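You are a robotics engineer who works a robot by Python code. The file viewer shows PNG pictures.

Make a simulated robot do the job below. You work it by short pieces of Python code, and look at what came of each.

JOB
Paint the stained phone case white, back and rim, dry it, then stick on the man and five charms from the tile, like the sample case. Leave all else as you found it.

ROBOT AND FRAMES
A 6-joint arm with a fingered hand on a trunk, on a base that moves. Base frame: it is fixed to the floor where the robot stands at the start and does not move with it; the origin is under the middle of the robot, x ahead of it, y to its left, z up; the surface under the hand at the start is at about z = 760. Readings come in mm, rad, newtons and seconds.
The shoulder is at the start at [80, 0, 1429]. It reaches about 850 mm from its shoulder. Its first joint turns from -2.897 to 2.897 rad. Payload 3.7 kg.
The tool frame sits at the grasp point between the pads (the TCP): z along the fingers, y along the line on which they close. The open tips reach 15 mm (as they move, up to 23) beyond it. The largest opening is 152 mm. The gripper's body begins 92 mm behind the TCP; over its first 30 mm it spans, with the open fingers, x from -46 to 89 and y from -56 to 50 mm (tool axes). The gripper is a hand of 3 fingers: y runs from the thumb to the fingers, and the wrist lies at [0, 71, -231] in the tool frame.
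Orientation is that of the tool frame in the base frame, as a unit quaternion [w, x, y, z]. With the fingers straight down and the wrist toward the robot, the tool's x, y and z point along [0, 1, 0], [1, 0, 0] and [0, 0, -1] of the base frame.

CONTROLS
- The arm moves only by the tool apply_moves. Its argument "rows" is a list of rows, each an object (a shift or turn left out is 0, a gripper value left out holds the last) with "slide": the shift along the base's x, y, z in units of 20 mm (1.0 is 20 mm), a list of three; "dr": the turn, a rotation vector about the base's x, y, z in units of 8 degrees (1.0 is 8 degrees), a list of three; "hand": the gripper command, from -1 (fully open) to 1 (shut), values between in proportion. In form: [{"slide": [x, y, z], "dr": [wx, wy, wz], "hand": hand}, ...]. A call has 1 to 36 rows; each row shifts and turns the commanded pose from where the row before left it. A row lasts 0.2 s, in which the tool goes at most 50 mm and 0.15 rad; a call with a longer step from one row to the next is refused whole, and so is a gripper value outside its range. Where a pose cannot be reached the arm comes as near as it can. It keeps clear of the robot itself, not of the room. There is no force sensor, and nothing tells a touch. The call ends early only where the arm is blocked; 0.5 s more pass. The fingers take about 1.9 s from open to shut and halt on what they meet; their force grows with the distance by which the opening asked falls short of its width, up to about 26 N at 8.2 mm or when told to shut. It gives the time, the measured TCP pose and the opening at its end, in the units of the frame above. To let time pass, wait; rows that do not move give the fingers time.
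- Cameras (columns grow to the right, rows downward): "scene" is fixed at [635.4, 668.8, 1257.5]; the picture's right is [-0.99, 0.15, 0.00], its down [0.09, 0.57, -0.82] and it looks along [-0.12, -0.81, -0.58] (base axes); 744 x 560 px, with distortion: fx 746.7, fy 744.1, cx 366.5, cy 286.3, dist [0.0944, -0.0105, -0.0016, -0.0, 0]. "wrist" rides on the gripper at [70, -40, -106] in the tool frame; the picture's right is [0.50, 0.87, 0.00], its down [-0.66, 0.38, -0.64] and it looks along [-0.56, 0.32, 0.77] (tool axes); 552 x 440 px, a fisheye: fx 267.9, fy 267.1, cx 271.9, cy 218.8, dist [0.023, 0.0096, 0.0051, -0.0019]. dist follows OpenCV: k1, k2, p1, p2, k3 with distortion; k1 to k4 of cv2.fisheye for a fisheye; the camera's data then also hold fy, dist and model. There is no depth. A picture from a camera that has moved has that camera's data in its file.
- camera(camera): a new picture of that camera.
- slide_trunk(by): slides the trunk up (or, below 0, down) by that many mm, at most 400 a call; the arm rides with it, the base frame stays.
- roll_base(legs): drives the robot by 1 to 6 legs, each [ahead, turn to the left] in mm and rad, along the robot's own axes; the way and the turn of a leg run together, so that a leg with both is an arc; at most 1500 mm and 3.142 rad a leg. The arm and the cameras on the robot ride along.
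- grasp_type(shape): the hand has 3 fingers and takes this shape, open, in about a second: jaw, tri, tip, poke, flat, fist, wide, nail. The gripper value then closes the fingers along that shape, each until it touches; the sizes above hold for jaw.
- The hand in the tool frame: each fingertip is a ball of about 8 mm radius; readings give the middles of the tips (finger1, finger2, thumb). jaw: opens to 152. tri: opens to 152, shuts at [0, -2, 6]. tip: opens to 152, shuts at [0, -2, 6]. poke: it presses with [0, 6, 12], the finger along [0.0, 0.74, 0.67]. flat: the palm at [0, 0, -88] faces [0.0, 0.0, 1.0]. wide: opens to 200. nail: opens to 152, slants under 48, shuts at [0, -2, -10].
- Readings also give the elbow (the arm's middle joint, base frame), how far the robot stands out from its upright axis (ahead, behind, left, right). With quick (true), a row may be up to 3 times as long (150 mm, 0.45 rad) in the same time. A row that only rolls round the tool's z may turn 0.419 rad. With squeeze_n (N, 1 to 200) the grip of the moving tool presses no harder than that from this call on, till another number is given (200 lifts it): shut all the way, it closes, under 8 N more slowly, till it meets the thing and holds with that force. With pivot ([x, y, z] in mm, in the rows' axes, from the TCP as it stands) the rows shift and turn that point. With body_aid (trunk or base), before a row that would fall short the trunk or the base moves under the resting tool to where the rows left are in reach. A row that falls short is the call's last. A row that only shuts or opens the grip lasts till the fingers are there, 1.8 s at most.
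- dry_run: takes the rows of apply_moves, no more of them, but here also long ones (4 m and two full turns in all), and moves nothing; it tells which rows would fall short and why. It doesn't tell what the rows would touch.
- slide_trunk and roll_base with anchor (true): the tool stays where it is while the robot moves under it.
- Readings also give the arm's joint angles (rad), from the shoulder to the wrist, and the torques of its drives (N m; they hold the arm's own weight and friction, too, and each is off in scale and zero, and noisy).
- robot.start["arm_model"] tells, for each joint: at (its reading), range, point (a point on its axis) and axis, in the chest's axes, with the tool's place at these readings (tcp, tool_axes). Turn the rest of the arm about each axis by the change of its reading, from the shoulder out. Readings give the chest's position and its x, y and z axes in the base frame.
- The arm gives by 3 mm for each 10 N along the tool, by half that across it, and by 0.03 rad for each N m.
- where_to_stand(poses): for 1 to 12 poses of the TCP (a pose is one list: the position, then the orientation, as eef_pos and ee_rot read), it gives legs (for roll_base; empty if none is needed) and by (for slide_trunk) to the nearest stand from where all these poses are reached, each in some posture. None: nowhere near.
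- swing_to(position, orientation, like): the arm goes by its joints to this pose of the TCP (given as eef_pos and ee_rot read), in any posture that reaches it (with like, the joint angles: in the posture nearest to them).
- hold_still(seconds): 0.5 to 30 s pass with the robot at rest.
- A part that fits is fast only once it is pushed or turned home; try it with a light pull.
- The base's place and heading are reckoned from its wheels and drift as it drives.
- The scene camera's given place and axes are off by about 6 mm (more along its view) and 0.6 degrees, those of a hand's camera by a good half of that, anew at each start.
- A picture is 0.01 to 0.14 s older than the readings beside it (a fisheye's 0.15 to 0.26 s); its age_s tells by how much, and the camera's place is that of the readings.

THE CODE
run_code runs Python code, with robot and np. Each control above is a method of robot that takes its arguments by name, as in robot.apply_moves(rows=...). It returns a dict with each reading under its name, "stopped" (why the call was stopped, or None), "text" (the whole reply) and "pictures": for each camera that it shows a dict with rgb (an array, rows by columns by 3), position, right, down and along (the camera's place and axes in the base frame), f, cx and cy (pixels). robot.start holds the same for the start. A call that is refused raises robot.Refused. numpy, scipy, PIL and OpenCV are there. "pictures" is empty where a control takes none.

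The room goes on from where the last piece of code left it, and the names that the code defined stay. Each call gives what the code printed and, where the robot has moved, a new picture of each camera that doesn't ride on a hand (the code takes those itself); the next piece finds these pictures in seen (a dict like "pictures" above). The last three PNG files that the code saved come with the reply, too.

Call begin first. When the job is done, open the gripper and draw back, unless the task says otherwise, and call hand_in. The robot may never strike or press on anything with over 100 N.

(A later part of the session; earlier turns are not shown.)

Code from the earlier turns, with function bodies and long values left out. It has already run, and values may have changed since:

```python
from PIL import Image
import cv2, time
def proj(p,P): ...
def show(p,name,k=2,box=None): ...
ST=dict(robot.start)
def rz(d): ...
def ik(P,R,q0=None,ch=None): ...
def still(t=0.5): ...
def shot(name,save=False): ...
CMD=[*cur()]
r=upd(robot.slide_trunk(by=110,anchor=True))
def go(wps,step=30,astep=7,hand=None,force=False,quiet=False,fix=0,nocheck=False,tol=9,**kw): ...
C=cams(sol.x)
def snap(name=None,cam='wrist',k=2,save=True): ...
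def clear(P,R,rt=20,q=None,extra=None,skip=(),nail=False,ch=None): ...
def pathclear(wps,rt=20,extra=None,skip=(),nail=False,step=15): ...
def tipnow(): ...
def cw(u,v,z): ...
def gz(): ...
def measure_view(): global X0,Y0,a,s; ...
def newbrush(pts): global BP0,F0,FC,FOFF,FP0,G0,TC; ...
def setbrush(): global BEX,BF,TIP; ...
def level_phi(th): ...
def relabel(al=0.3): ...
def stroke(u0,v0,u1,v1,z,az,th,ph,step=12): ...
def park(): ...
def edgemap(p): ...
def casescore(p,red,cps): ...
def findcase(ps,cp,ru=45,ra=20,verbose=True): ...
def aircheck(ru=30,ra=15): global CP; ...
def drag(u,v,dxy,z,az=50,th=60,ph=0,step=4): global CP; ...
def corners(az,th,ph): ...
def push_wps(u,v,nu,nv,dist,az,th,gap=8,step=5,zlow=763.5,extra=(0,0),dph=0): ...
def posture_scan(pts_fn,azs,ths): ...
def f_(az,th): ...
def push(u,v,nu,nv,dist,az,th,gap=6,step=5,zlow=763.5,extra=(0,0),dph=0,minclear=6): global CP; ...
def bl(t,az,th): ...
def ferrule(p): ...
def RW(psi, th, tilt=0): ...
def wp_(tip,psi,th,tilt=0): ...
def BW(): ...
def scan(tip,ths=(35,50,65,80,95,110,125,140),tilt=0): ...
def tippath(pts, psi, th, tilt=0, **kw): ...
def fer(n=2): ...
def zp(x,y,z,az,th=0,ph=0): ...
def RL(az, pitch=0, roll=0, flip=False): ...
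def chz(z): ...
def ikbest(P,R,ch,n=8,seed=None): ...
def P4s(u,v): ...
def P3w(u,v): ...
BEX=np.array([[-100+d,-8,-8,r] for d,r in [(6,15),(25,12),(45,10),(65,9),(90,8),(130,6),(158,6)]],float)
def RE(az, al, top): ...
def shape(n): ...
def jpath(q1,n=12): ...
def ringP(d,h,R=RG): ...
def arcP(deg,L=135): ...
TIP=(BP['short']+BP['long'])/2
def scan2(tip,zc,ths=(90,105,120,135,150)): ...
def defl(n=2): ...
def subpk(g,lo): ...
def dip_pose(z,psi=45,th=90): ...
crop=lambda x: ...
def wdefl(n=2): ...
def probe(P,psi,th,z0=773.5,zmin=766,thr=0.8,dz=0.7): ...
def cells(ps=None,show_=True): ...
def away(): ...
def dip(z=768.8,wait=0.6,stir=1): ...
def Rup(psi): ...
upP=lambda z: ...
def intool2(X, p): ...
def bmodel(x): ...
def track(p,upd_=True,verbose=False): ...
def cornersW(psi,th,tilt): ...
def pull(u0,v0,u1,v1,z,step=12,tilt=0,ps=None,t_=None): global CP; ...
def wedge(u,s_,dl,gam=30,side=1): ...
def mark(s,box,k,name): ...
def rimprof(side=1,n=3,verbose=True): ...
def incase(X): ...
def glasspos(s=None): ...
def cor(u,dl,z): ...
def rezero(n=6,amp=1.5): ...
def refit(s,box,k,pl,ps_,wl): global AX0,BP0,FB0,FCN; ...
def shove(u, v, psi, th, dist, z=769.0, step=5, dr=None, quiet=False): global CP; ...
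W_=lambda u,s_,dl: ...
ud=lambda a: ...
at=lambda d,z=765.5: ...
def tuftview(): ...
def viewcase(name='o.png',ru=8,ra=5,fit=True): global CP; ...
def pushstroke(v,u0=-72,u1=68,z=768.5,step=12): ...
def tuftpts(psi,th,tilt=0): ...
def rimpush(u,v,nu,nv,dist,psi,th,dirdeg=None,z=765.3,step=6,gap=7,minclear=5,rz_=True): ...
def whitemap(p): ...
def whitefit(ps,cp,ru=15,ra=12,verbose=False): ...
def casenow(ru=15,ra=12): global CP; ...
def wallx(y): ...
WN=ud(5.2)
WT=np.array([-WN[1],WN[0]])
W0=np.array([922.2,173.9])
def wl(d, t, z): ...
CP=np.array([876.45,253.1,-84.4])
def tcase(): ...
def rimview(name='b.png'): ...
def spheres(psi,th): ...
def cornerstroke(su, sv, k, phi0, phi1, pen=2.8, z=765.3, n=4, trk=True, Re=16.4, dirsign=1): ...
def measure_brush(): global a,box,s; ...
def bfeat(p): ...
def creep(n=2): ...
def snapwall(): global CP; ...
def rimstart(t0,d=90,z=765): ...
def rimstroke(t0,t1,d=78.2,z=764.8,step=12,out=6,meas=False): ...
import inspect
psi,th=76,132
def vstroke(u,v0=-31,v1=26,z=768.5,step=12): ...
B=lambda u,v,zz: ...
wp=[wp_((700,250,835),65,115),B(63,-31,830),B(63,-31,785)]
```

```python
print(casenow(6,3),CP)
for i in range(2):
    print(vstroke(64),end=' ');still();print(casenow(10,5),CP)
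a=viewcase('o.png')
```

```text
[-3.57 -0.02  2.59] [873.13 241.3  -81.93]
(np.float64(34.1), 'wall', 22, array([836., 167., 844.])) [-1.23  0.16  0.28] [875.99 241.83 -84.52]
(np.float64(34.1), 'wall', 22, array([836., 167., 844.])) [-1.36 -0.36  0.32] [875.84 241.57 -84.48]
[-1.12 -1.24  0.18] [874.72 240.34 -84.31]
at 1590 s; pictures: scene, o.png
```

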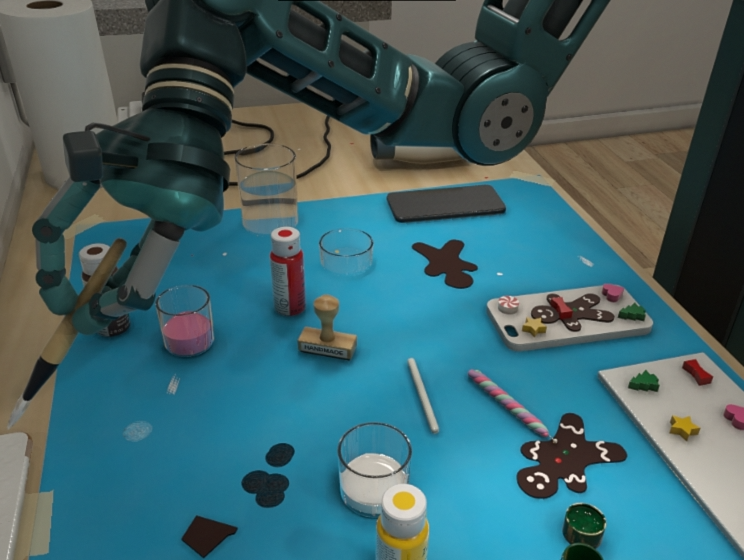

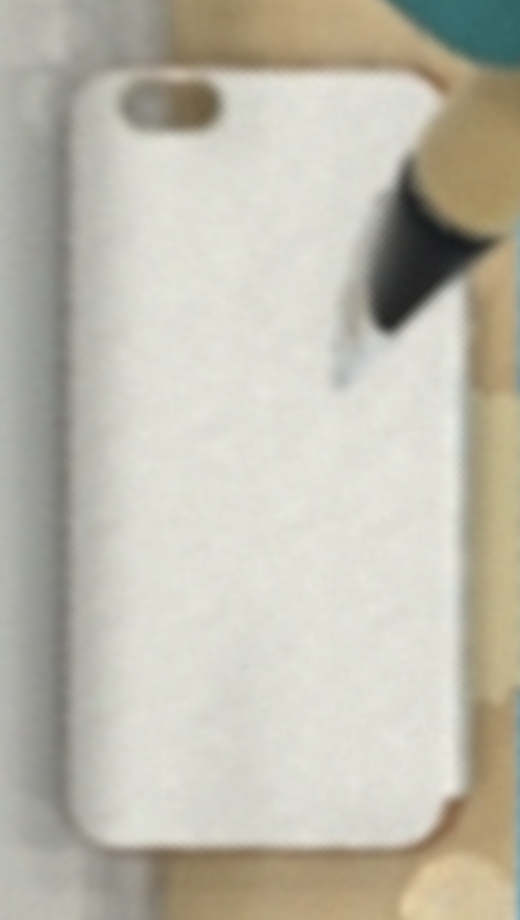

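```python
psi,th=76,132
print(vstroke(65));still();print(casenow(10,5),CP)
psi,th=92,107
go([(CMD[0]+[0,0,10],None)],quiet=True)
rimstart(-58)
for i in range(2): print(rimstroke(-56,-38,d=77.0,meas=True),CP)
a=rimview()
```

```text
(np.float64(34.1), 'wall', 22, array([836., 165., 844.]))
[-0.35  1.36  0.19] [876.97 241.93 -84.61]
rezero [-1.96 -0.34  0.32] [0.04 0.01 0.13] sd [0.62 0.33 0.52]
creep -1.3
(np.float64(-1.0), array([-3.51, -0.58, -1.09])) [876.79 240.88 -84.3 ]
(np.float64(1.5), array([-3.44, -0.15, -1.11])) [877.19 242.38 -84.39]
[-7.8   2.13 -0.21] [869.4  244.51 -84.6 ]
at 1610 s; pictures: scene, b.png
```

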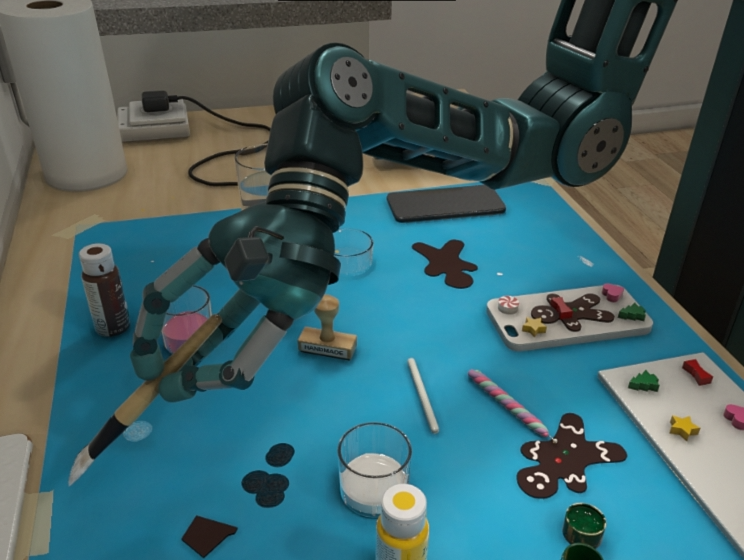

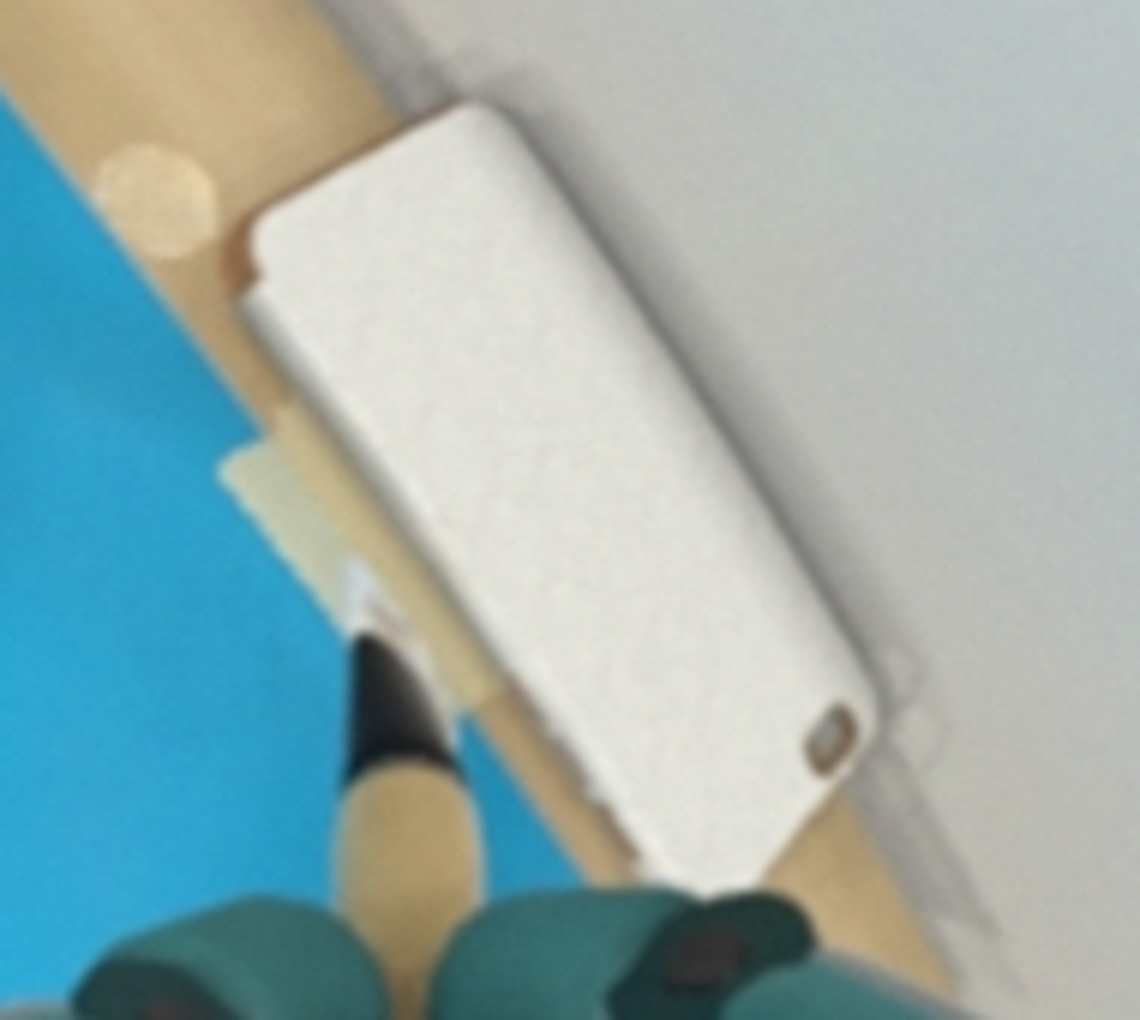

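```python
def rimview2(t,dd=135,name='b.png',ps=85,th_=138,z=800,n=3,k=6,cen=None,fit=True,half=(110,90)):
    p=W0-WN*dd+WT*(tcase()+t);wp=[wp_((p[0],p[1],z),ps,th_)];c=pathclear(wp,12,BEX)
    if c[0][0]<5 or c[1]>1: raise Exception(str(c))
    go(wp,step=20,quiet=True);still(0.5);S=[snap() for i in range(n)];a=S[0];a['rgb']=np.mean([s['rgb'] for s in S],0).astype(np.uint8);C['rv']=a
    if fit: print(casenow(12,6),CP)
    u=proj(a,cw(0,0,765) if cen is None else cen).astype(int);I=Image.fromarray(np.clip(a['rgb']*1.5,0,255).astype(np.uint8)).crop((u[0]-half[0],u[1]-half[1],u[0]+half[0],u[1]+half[1]));I.resize((I.width*k,I.height*k),Image.BICUBIC).save(name);return a
a=rimview2(-45,z=840,ps=95)
```

```text
[ 3.79 -3.14  3.04] [873.18 241.37 -81.57]
at 1612 s; pictures: scene, b.png
```

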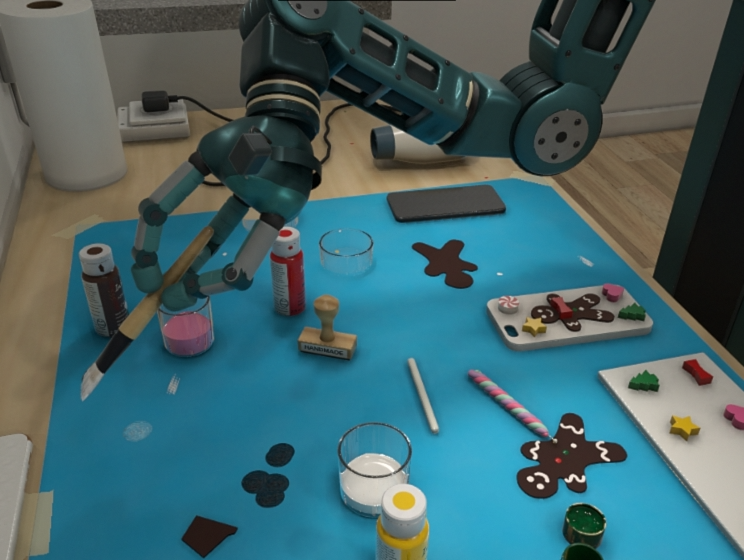

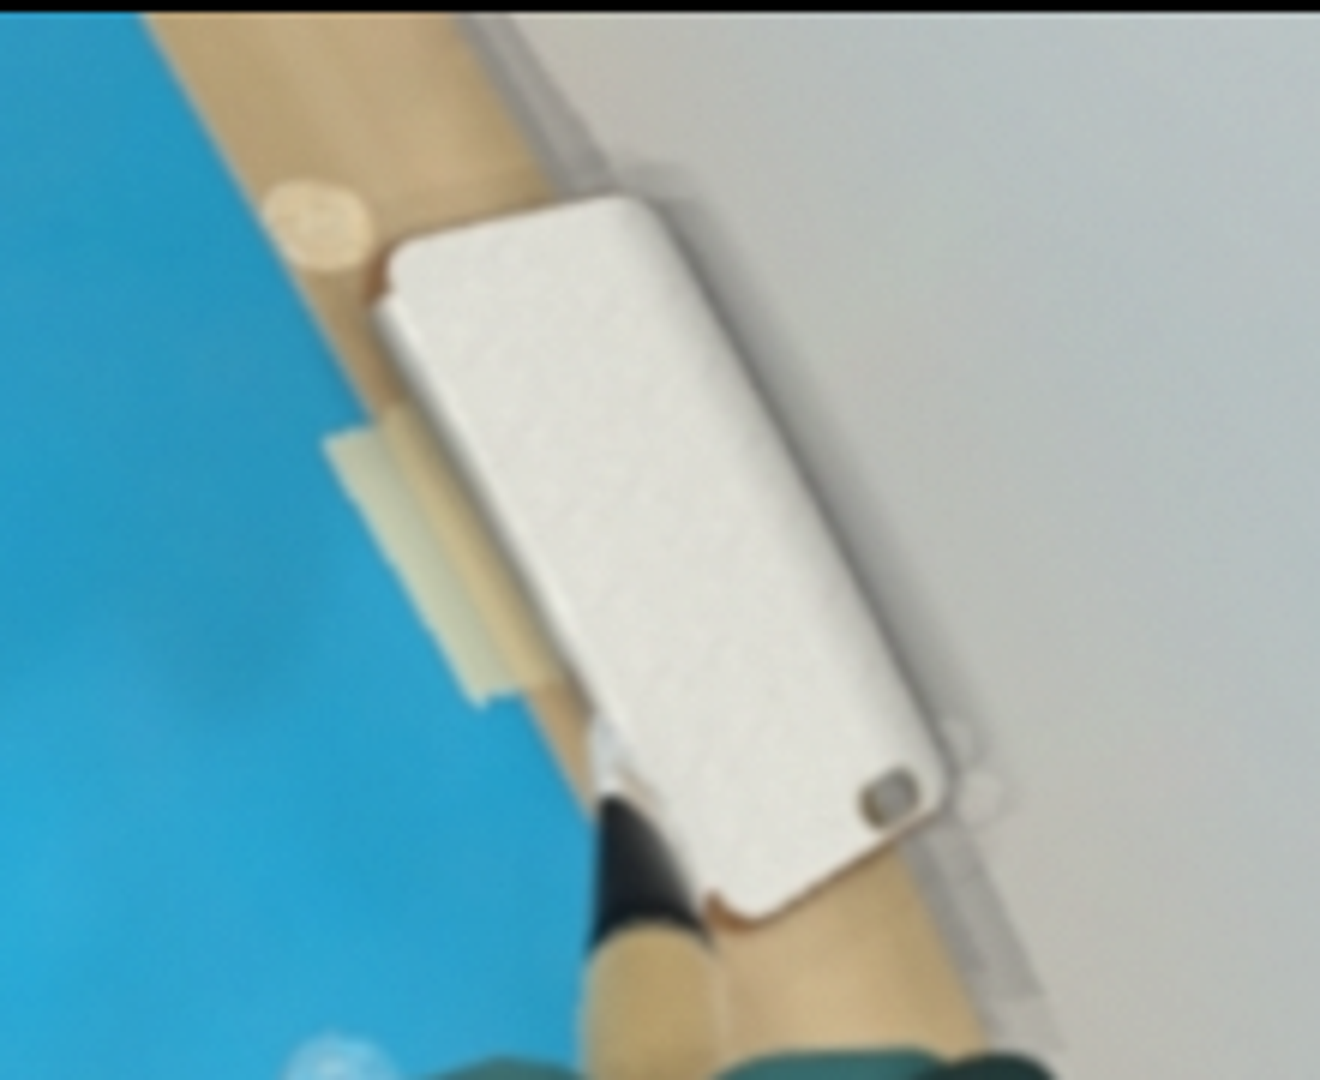

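```python
snapwall();a=rimview2(-40,dd=175,z=835,ps=95,th_=140,fit=False)
```

```text
at 1613 s; pictures: scene, b.png
```

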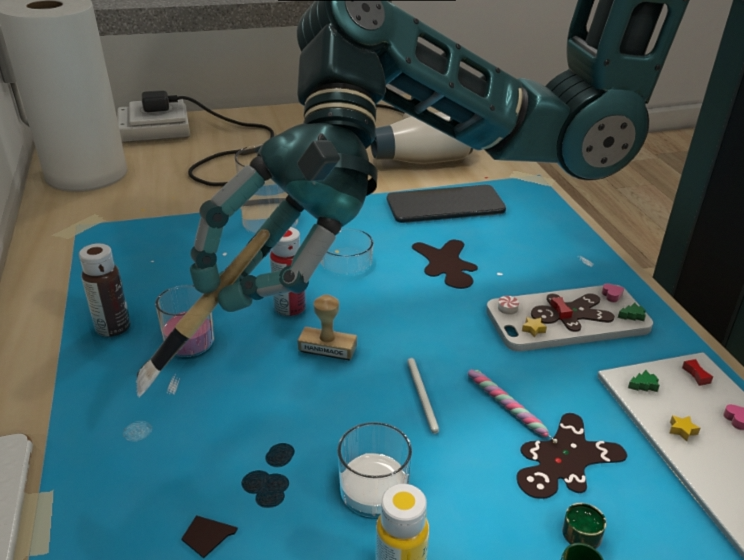

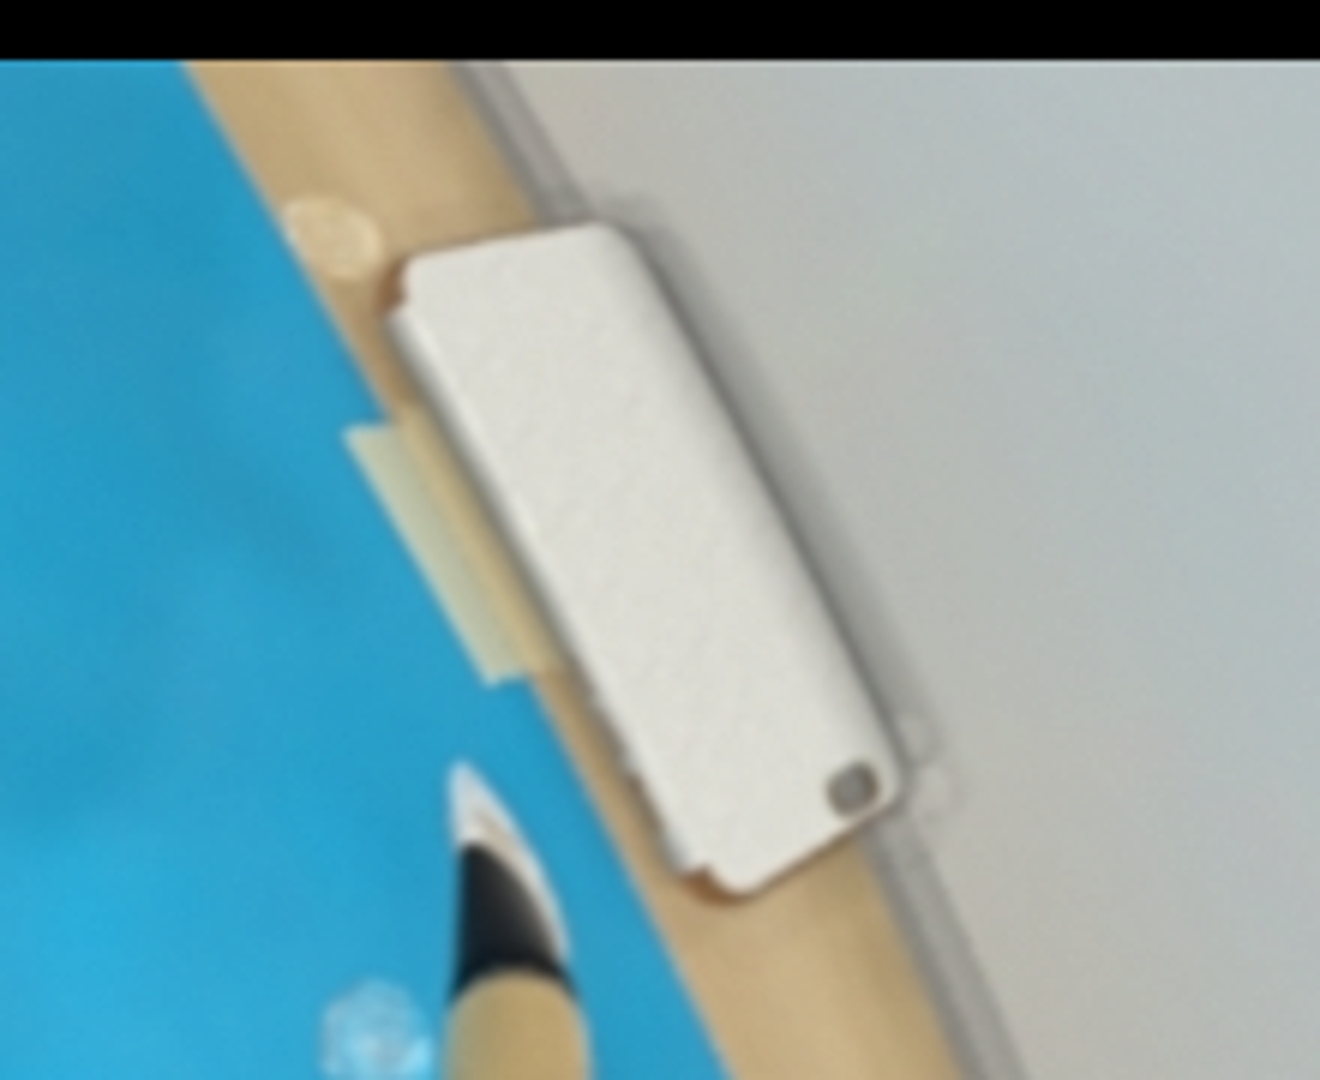

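```python
def cstroke(su,sv,phi=145,pen=3.5,z=764.0,s0=-11,s1=11,meas=False,Re=16.4,step=8,first=False):
    snapwall();c=cw(su*67,sv*26.6,0)[:2];S=spheres(psi,th)[1][:2];n=ud(phi);e=ud(phi-90)
    at=lambda s,pn,zz=z:wp_((*(c+n*(Re-pn)+e*s-S),zz),psi,th)
    if first:
        wp=([at(s0,-15,825)] if tipnow()[2]>800 else [(CMD[0]+[0,0,max(.1,785-tipnow()[2])],None)])+[at(s0,-8,785),(*at(s0,-8,772),10)]
        cc=pathclear(wp+[at(s1,pen)],12,BEX[1:])
        if cc[0][0]<5 or cc[1]>1: raise Exception(str(cc))
        go(wp,step=25,quiet=True);rezero(4);print('creep',creep());go([at(s0,-8,z+.5)],step=4,quiet=True)
    wp=[(*at(s0-2,-5,z+0.3),20),(*at(s0-1,0),6),(*at(s0+2,pen),6),(*at(s1,pen),step)];ex=[(*at(s1+1,-6,z+.3),8)];dd=None
    if meas: go(wp,quiet=True);still();d1=wdefl(1);go(ex,quiet=True);still();dd=d1-wdefl(1)
    else: go(wp+ex,quiet=True);still()
    t_=tcase();casenow(10,3);return round(tcase()-t_,1),dd
psi,th=55,105
print(cstroke(-1,-1,meas=True,first=True),CP)
print(cstroke(-1,-1,meas=True),CP)
a=shot('w0',True)
```

```text
rezero [ 0.49 -0.74 -0.97] [ 0.03  0.08 -0.24] sd [0.19 0.43 0.83]
creep -1.7
(np.float64(-1.6), array([0.05, 0.11, 0.13])) [876.64 240.08 -84.49]
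(np.float64(-0.8), array([0.06, 0.11, 0.03])) [876.19 239.26 -84.51]
at 1628 s; pictures: scene, w0.png
```

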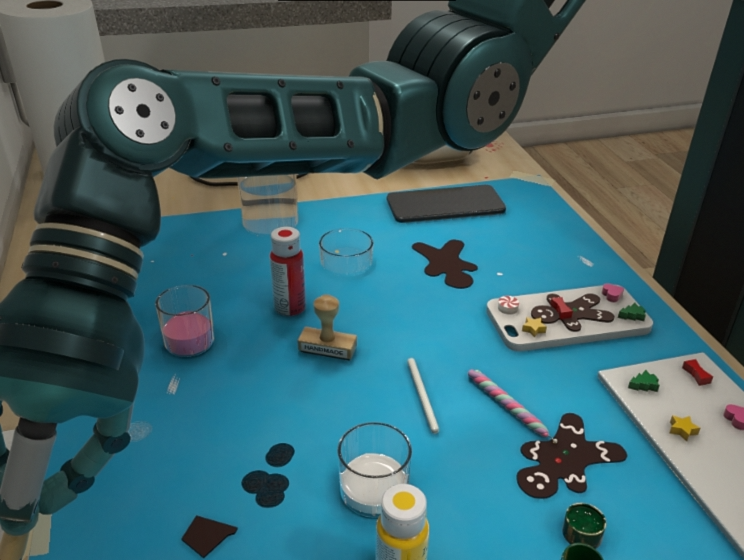

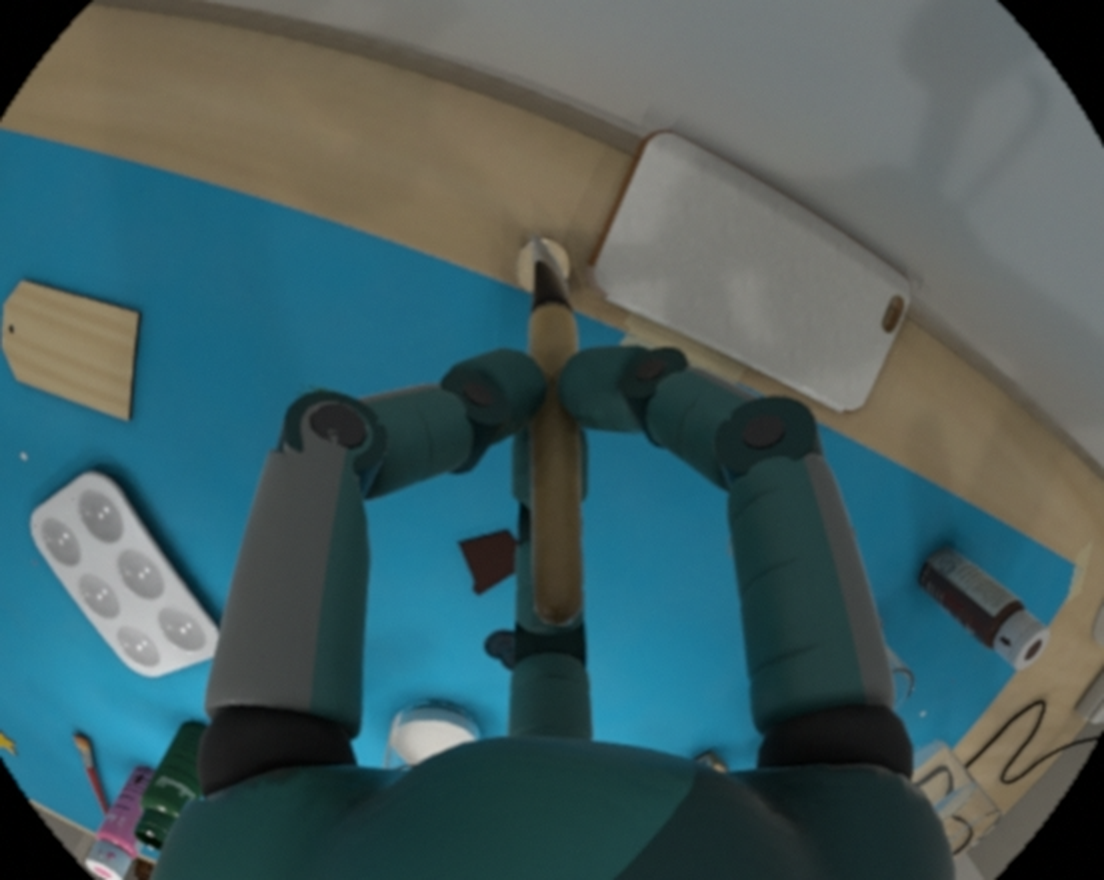

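```python
def cprobe(su,sv,phi=145,pen=3.5,z=764.0,ss=(-9,-4,1,6,11),Re=16.4):
    snapwall();c=cw(su*67,sv*26.6,0)[:2];S=spheres(psi,th)[1][:2];n=ud(phi);e=ud(phi-90)
    at=lambda s,pn,zz=z:wp_((*(c+n*(Re-pn)+e*s-S),zz),psi,th)
    go([(*at(ss[0]-4,-6),20)],quiet=True);still();d0=wdefl(1);ims=[]
    go([(*at(ss[0]-3,0),6)],quiet=True)
    for s in ss:
        go([(*at(s,pen),6)],quiet=True);still();d=wdefl(1)-d0;a=snap();print(s,'defl n,e,z',round(d[:2]@n,1),round(d[:2]@e,1),round(d[2],1),'tip',tipnow())
        ims.append(cv2.resize(np.clip(a['rgb'][95:175,245:325]*1.6,0,255).astype(np.uint8),None,fx=4.5,fy=4.5,interpolation=cv2.INTER_CUBIC))
    go([(*at(ss[-1]+1,-6),8)],quiet=True);still();t_=tcase();casenow(10,3);print(tcase()-t_)
    Image.fromarray(np.hstack(ims)).save('b.png')
cprobe(-1,-1)
```

```text
-9 defl n,e,z 0.4 -0.2 -0.2 tip [828.81 302.91 764.99]
-4 defl n,e,z 0.7 -0.2 -0.2 tip [832.51 306.61 765.89]
1 defl n,e,z 0.6 -0.3 -0.2 tip [835.11 310.91 765.19]
6 defl n,e,z -0.1 -0.5 -0.0 tip [839.61 317.41 765.89]
11 defl n,e,z -0.2 -0.5 -0.1 tip [842.61 318.71 763.79]
-3.426976117652103
at 1638 s; pictures: scene, b.png
```

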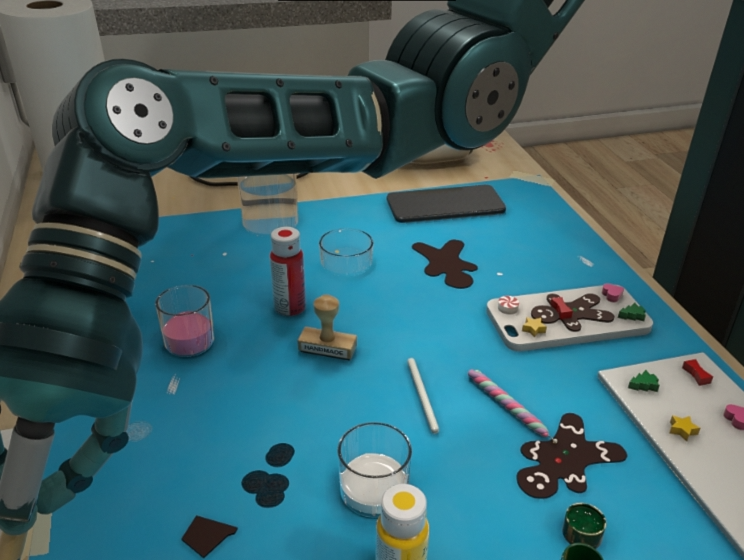

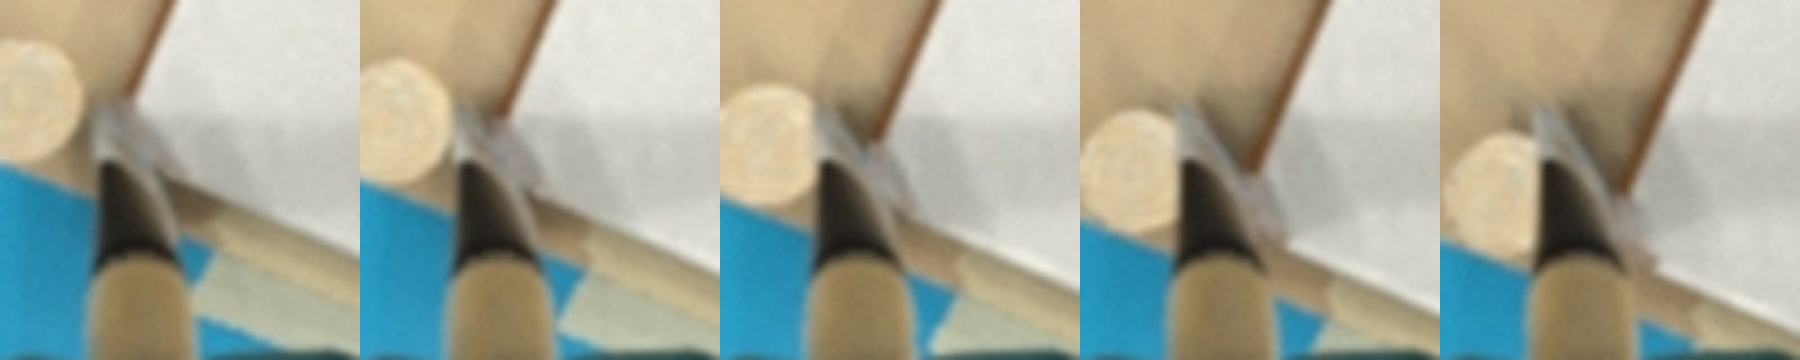

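```python
def crop(a,X,h=32,k=6,g=1.6):
    u=proj(a,X);x0,y0=int(u[0])-h,int(u[1])-h
    I=Image.fromarray(np.clip(a['rgb']*g,0,255).astype(np.uint8)).crop((x0,y0,x0+2*h,y0+2*h)).resize((int(2*h*k),int(2*h*k)),Image.BICUBIC);return np.array(I)
ims=[]
for i in range(5):
    print(cstroke(-1,-1,phi=150,pen=4,s0=-12,s1=6,z=763.8)[0],end=' ')
    ims.append(crop(snap(),cw(-75,-35,765),h=30,k=6))
Image.fromarray(np.hstack(ims)).save('b.png');print(CP)
```

```text
-4.3 -3.7 -1.5 -4.1 -4.2 [877.18 218.02 -83.77]
at 1651 s; pictures: scene, b.png
```

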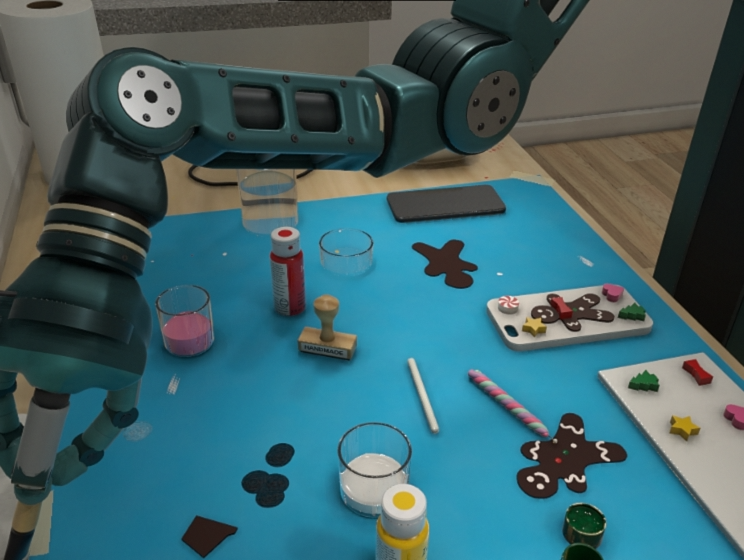

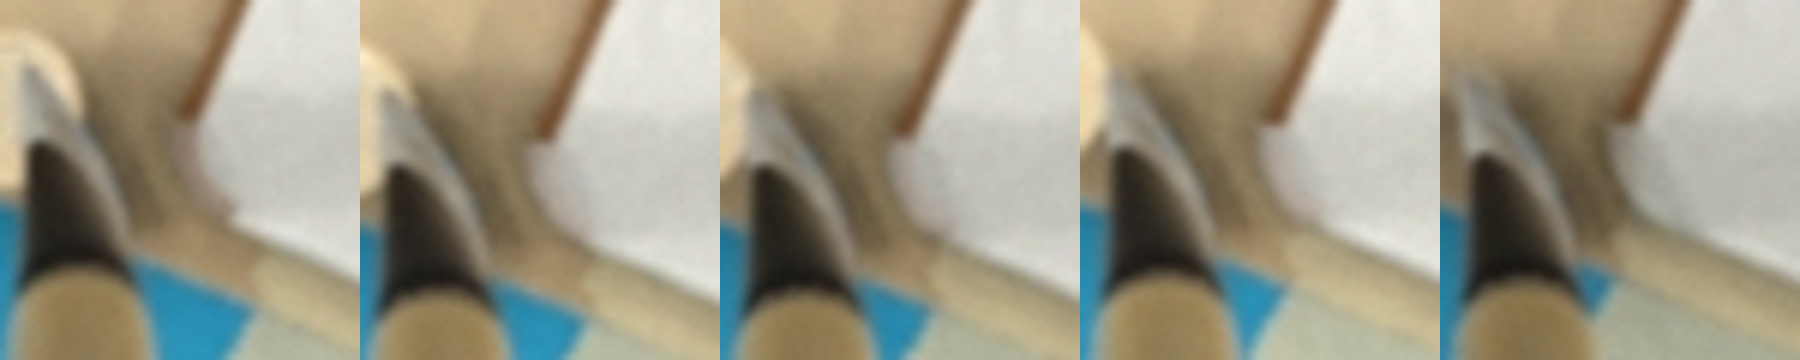

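```python
def reload():
    t=tipnow();go([(CMD[0]+[0,0,max(0.1,790-t[2])],None)],step=15,quiet=True)
    wp=[wp_((min(t[0],800)-50,255,835),min(psi,70),min(th,112))];c=pathclear(wp,12,BEX)
    if c[0][0]<5 or c[1]>1: raise Exception(str(c))
    go(wp,step=25,quiet=True);dip();go([wp_((700,262,835),55,105)],step=30,quiet=True)
def estroke(su,v0=-27,v1=20,p0=1.5,p1=6,z=763.8,k=0,first=False,step=10,dry=False,meas=False):
    snapwall();S=spheres(psi,th)[k][:2]
    at=lambda v,pn,zz=z:wp_((*(cw(su*(79+4.4-pn),v,0)[:2]-S),zz),psi,th)
    wp0=([at(v0,-15,825)] if tipnow()[2]>800 else [(CMD[0]+[0,0,max(.1,785-tipnow()[2])],None)])+[at(v0,-8,785),(*at(v0,-8,772),10)]
    if first or dry:
        cc=pathclear(wp0+[at(v1,p1)],12,BEX[1:])
        if dry: return cc[:2]
        if cc[0][0]<5 or cc[1]>1: raise Exception(str(cc))
        go(wp0,step=25,quiet=True);rezero(4);print('creep',creep());go([at(v0,-8,z+.5)],step=4,quiet=True)
    wp=[(*at(v0-1,-5,z+0.3),25),(*at(v0-1,-1),6),(*at(v0+2,p0),6),(*at(v1,p1),step)];ex=[(*at(v1,-6,z+.3),8)];dd=None
    if meas: go(wp,quiet=True);still();d1=wdefl(1);go(ex,quiet=True);still();dd=d1-wdefl(1)
    else: go(wp+ex,quiet=True);still()
    t_=tcase();casenow(12,3);return round(tcase()-t_,1),dd
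reload()
for psi,th in [(55,115),(60,125),(65,125),(70,125),(76,132)]: print(psi,th,estroke(-1,dry=True))
```

```text
55 115 ((np.float64(24.4), 'wall', 22, array([847., 305., 856.])), np.float64(0.0))
60 125 ((np.float64(30.1), 'wall', 22, array([834., 308., 847.])), np.float64(0.0))
65 125 ((np.float64(30.9), 'wall', 22, array([833., 303., 847.])), np.float64(0.0))
70 125 ((np.float64(31.6), 'wall', 22, array([833., 298., 847.])), np.float64(0.0))
76 132 ((np.float64(35.9), 'wall', 22, array([824., 294., 839.])), np.float64(0.0))
at 1662 s; pictures: scene
```

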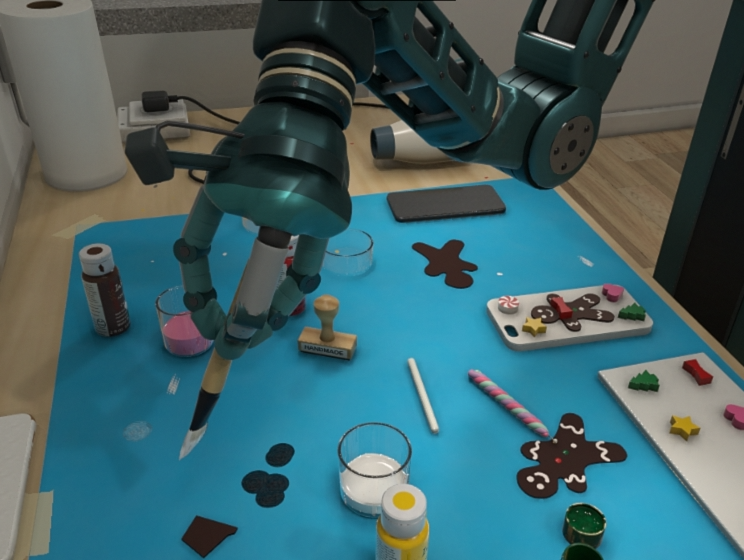

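```python
psi,th=76,118
ims=[]
for i in range(3):
    print(estroke(-1,v1=18,first=(i==0),meas=(i==0)),end=' ')
    ims.append(crop(snap(),cw(-79,0,765),h=50,k=6))
Image.fromarray(np.hstack(ims)).save('b.png');print(CP)
```

```text
rezero [-0.51 -0.27  0.37] [-0.07  0.2   0.06] sd [0.35 0.59 0.72]
creep -2.1
(np.float64(-4.3), array([-0.08,  0.71,  0.31])) (np.float64(-3.8), None) (np.float64(-3.4), None) [878.32 206.54 -85.73]
at 1678 s; pictures: scene, b.png
```

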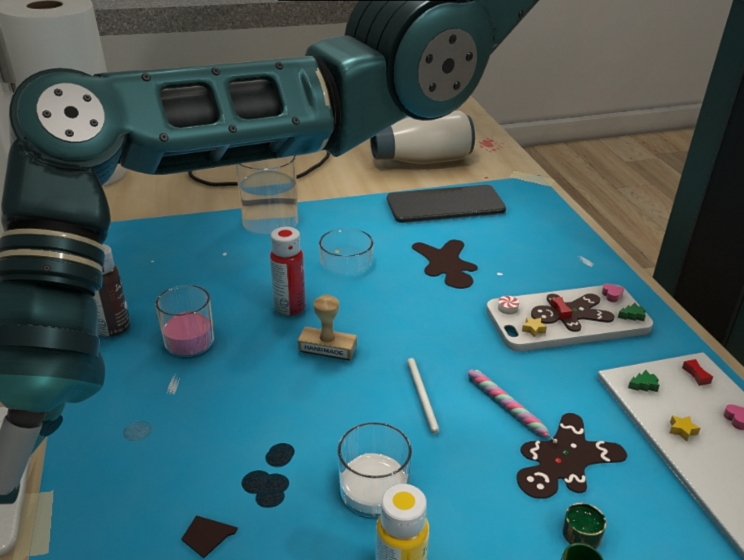

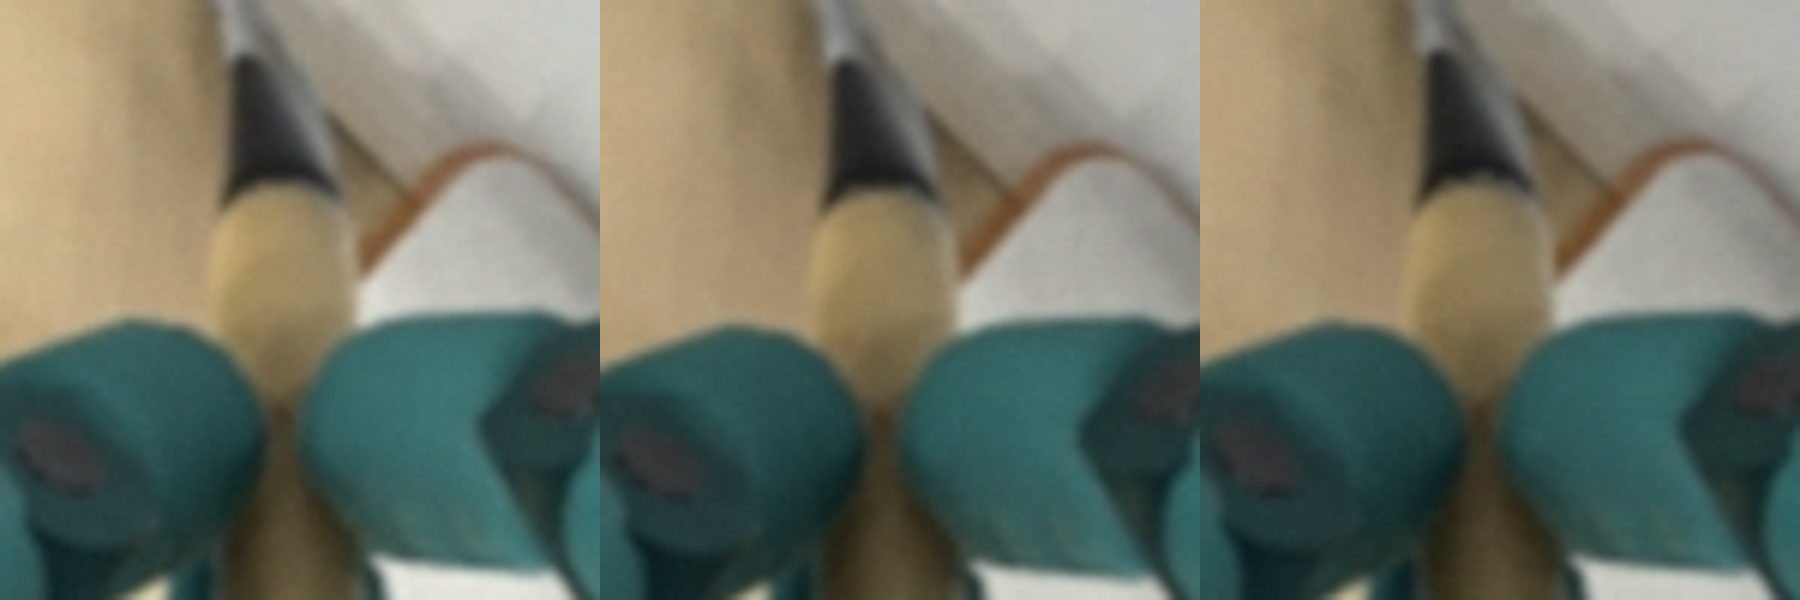

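```python
def endview(name='b.png',su=-1):
    go([(CMD[0]+[0,0,max(.1,785-tipnow()[2])],None)],step=15,quiet=True)
    X=cw(su*79,0,765);p=X[:2]+WT*45-WN*50;wp=[wp_((p[0],p[1],800),45,125)];c=pathclear(wp,12,BEX)
    if c[0][0]<5 or c[1]>1: raise Exception(str(c))
    go(wp,step=20,quiet=True);still(.5);S=[snap() for i in range(3)];a=S[0];a['rgb']=np.mean([s['rgb'] for s in S],0).astype(np.uint8)
    Image.fromarray(crop(a,X,h=70,k=7)).save(name);return a
a=endview()
```

```text
at 1682 s; pictures: scene, b.png
```

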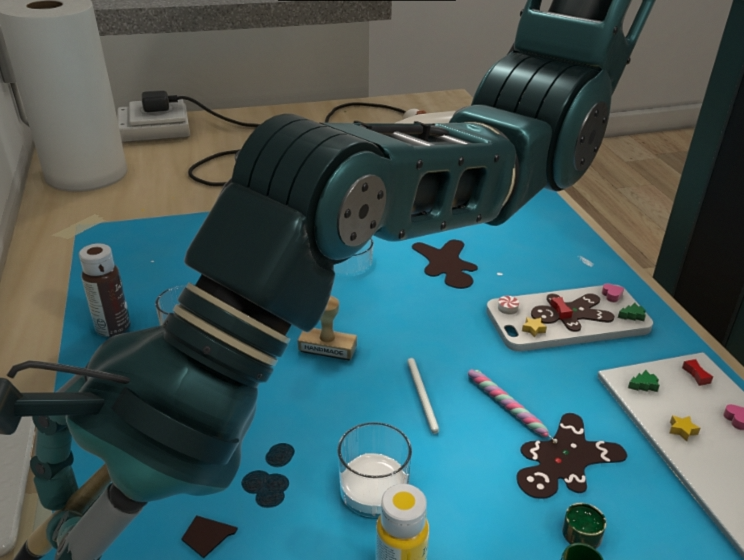

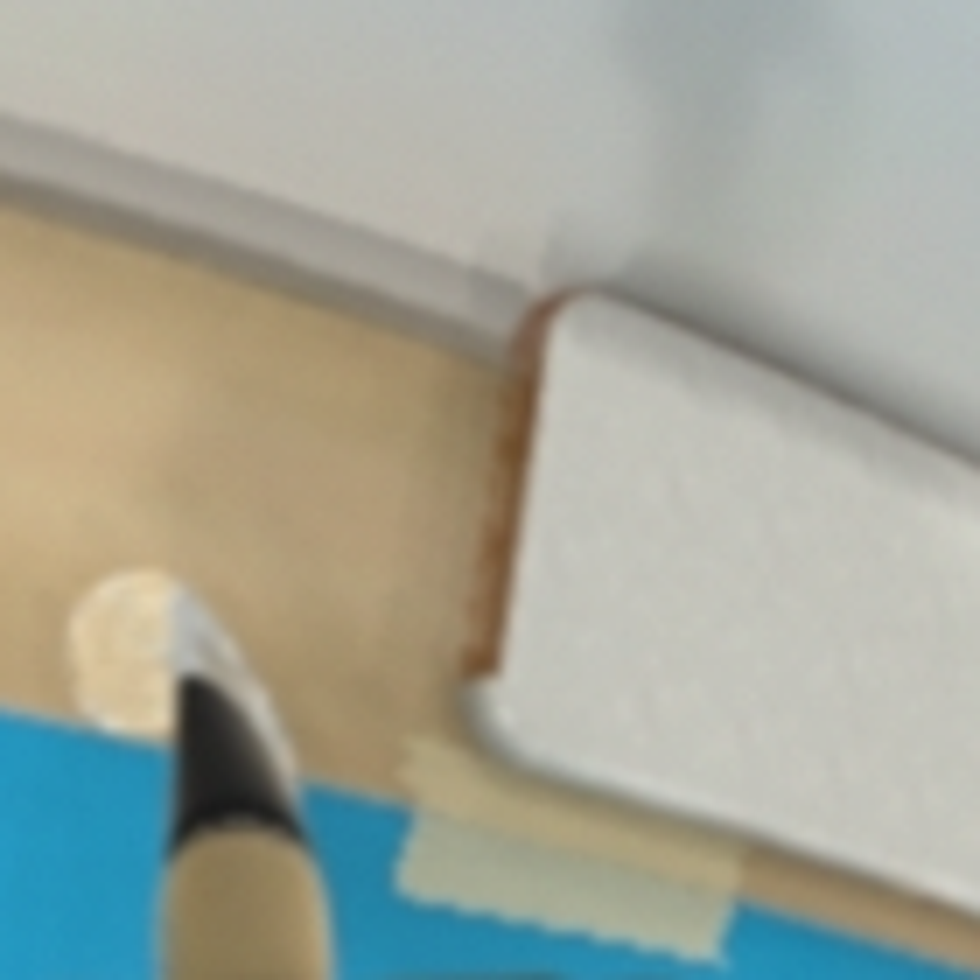

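```python
snapwall();psi,th=80,128
def rotpull(ang,u=52,v=-2,piv=(-67,26.6),z=767.6,step=8,n=3):
    # drag the point (u,v) of the back round the pivot by ang degrees
    global CP
    P=cw(u,v,0)[:2];c=cw(*piv,0)[:2];at=lambda a,zz:wp_((*(c+rz(a)[:2,:2]@(P-c)),zz),psi,th)
    wp=[(CMD[0]+[0,0,max(.1,785-tipnow()[2])],None),at(0,max(790,tipnow()[2])),at(0,779)]
    wp2=[(*at(0,z),4)]+[(*at(a,z),step) for a in np.linspace(0,ang,n+1)[1:]]+[(*at(ang,785),6)]
    cc=pathclear(wp+wp2,12,BEX[1:])
    if cc[0][0]<5 or cc[1]>1: raise Exception(str(cc))
    go(wp,step=25,quiet=True);rezero(4);go(wp2,quiet=True);still()
    old=CP.copy();best=None;p=snap()
    for f in np.linspace(0,1,int(abs(ang)/8)+2):
        g=np.r_[c+rz(ang*f)[:2,:2]@(old[:2]-c),old[2]+ang*f]
        try: r=whitefit([p],g,8,6)
        except Exception: continue
        if best is None or r[1]>best[1]: best=r
    CP=best[0];print('t%.0f'%ST['t'],'moved',CP-old,'now',CP,'q %.2f'%best[1]);return p
a=rotpull(-22);show(a,'w0.png')
```

```text
rezero [ 0.02 -0.44 -2.94] [ 0.1  -0.03 -0.08] sd [0.76 0.31 1.11]
t1690 moved [-4.06 -1.5   1.91] now [876.34 205.23 -82.89] q 0.74
at 1690 s; pictures: scene, w0.png
```

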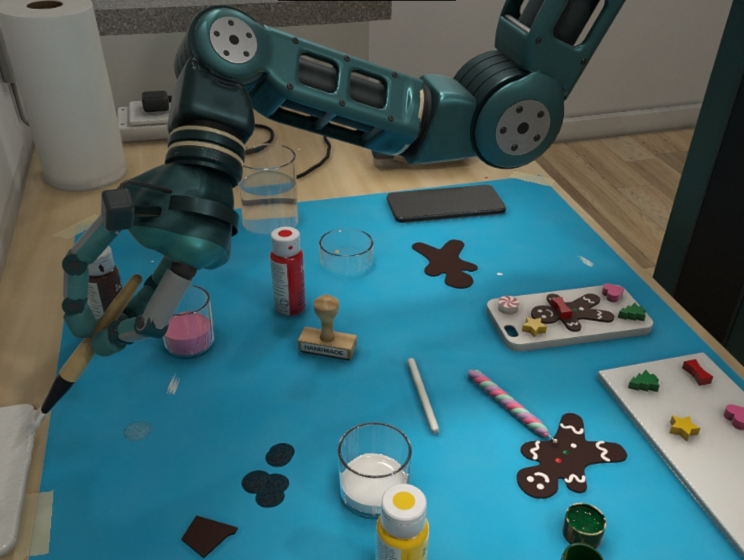

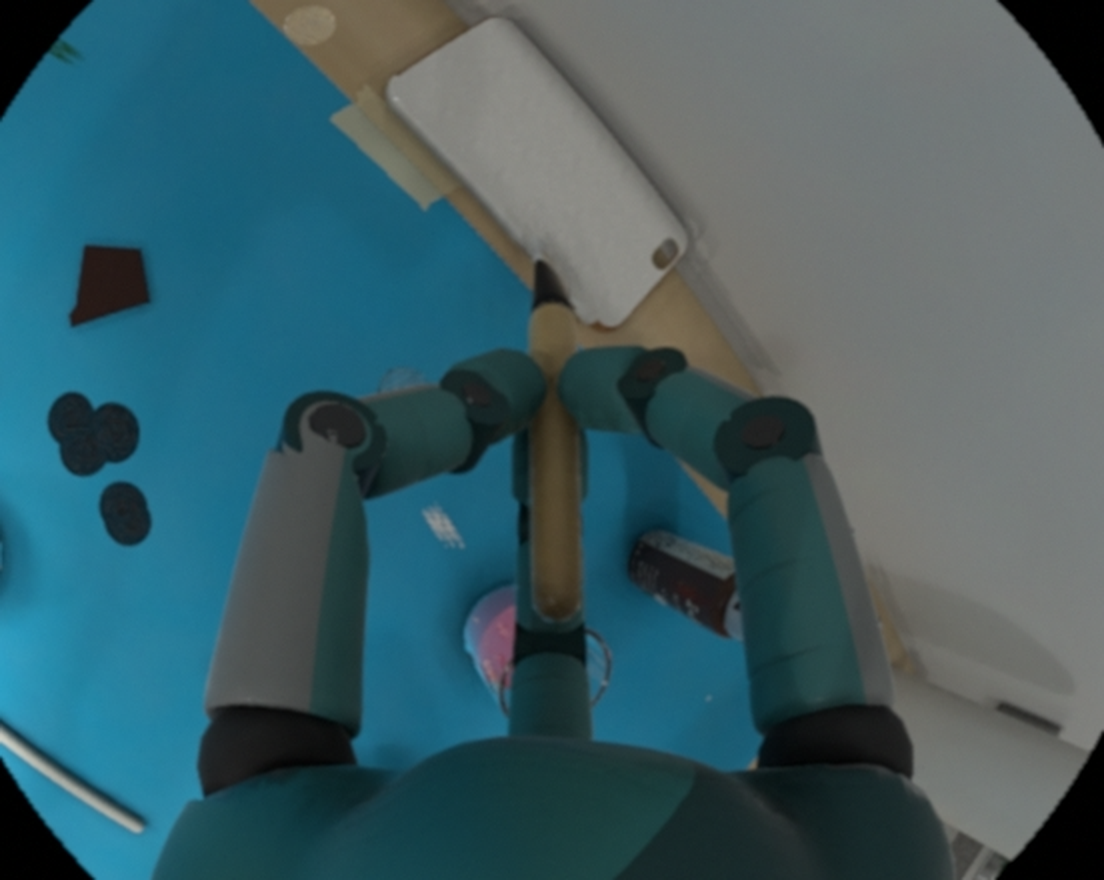

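```python
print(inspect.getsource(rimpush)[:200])
def fitsearch(p,guesses,ru=8,ra=6):
    best=None
    for g in guesses:
        try: r=whitefit([p],np.asarray(g,float),ru,ra)
        except Exception: continue
        if best is None or r[1]>best[1]: best=r
    return best
def pushpath(u,v,nu,nv,moves,k,z=764.3,step=7,gap=8,rz_=True,minclear=5,lift=786):
    # sphere k touches the rim at (u,v), outward normal (nu,nv); moves: list of (azimuth, distance)
    n=(rz(CP[2])@np.array([nu,nv,0.]))[:2];n/=np.linalg.norm(n);S=spheres(psi,th)[k][:2]
    P0=cw(u,v,0)[:2]+n*4.4-S;at=lambda xy,zz:wp_((xy[0],xy[1],zz),psi,th);t=tipnow()
    wp=[(CMD[0]+[0,0,max(0.1,786-t[2])],CMD[1]),at(P0+n*gap,max(t[2],786)),at(P0+n*gap,780)]
    wp2=[(*at(P0+n*gap,z),6),(*at(P0,z),step)];E=P0.copy()
    for az,d in moves: E=E+ud(az)*d;wp2.append((*at(E,z),step))
    wp2+=[(*at(E-ud(az)*5,z+1),step),(*at(E-ud(az)*6,lift),10)]
    c=pathclear(wp+wp2,12,BEX[1:])
    if c[0][0]<minclear or c[1]>1: raise Exception('path %s'%(c,))
    go(wp,step=25,quiet=True)
    if rz_: rezero(4)
    go(wp2,quiet=True);still();print('t%.0f pushed'%ST['t'],c[0][:2]);return E-P0
def about(piv,ang,d=(0,0)):
    c=cw(*piv,0)[:2];return np.r_[c+rz(ang)[:2,:2]@(CP[:2]-c)+np.asarray(d),CP[2]+ang]
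print(creep());snapwall();psi,th=92,115
m=pushpath(79,-15,1,0,[(128,35)],k=2)
a=snap('w0');r=fitsearch(a,[about((-67,26.6),an,WT*d) for an in [0,-8] for d in [0,14,28]]);print(r,CP)
```

```text
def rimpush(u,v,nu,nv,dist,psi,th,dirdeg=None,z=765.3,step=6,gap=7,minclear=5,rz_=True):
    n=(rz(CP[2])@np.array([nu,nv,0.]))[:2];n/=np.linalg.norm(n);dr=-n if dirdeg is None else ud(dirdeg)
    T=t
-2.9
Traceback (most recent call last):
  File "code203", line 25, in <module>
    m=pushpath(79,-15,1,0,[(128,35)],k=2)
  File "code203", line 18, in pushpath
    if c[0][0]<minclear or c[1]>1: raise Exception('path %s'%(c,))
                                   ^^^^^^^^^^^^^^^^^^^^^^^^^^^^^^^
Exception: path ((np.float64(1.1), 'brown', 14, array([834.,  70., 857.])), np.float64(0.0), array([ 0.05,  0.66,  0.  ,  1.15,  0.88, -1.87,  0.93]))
at 1690 s; pictures: none, as the robot has not moved
```

```python
def attsearch(pts,opts,k=None,z=764.3):
    out=[]
    for ps,t_ in opts:
        S=spheres(ps,t_)[k][:2] if k is not None else 0
        q=np.array(ST['joint angles']);best=(1e9,);we=0
        for X in pts:
            P,R=wp_((*(np.asarray(X)[:2]-S),z),ps,t_);q,e=ik(P,R,q);we=max(we,e);c=clear(P,R,12,q,BEX[1:])
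            if c[0]<best[0]: best=c
        out.append((ps,t_,best[:2],round(we,1)));print(out[-1])
attsearch([cw(92,-15,0),cw(55,-35,0)],[(p,t) for p in [40,55,70,80,92] for t in [95,105,115,128]],k=2)
```

```text
(40, 95, (np.float64(18.8), 'wall'), np.float64(0.0))
(40, 105, (np.float64(41.3), 'wall'), np.float64(0.0))
(40, 115, (np.float64(60.4), 'pinkg'), np.float64(0.0))
(40, 128, (np.float64(54.0), 'pinkg'), np.float64(0.0))
(55, 95, (np.float64(14.2), 'wall'), np.float64(0.0))
(55, 105, (np.float64(37.0), 'brown'), np.float64(0.0))
(55, 115, (np.float64(47.8), 'brown'), np.float64(0.0))
(55, 128, (np.float64(32.7), 'pinkg'), np.float64(0.0))
(70, 95, (np.float64(10.7), 'wall'), np.float64(0.0))
(70, 105, (np.float64(18.2), 'brown'), np.float64(0.0))
(70, 115, (np.float64(20.1), 'brown'), np.float64(0.0))
(70, 128, (np.float64(26.7), 'pinkg'), np.float64(0.0))
(80, 95, (np.float64(9.3), 'wall'), np.float64(16.2))
(80, 105, (np.float64(13.2), 'brown'), np.float64(0.0))
(80, 115, (np.float64(4.9), 'brown'), np.float64(0.0))
(80, 128, (np.float64(12.4), 'brown'), np.float64(0.0))
(92, 95, (np.float64(-5.7), 'wall'), np.float64(37.2))
(92, 105, (np.float64(14.4), 'brown'), np.float64(7.6))
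(92, 115, (np.float64(1.1), 'brown'), np.float64(0.0))
(92, 128, (np.float64(-13.9), 'brown'), np.float64(0.0))
at 1690 s; pictures: none, as the robot has not moved
```

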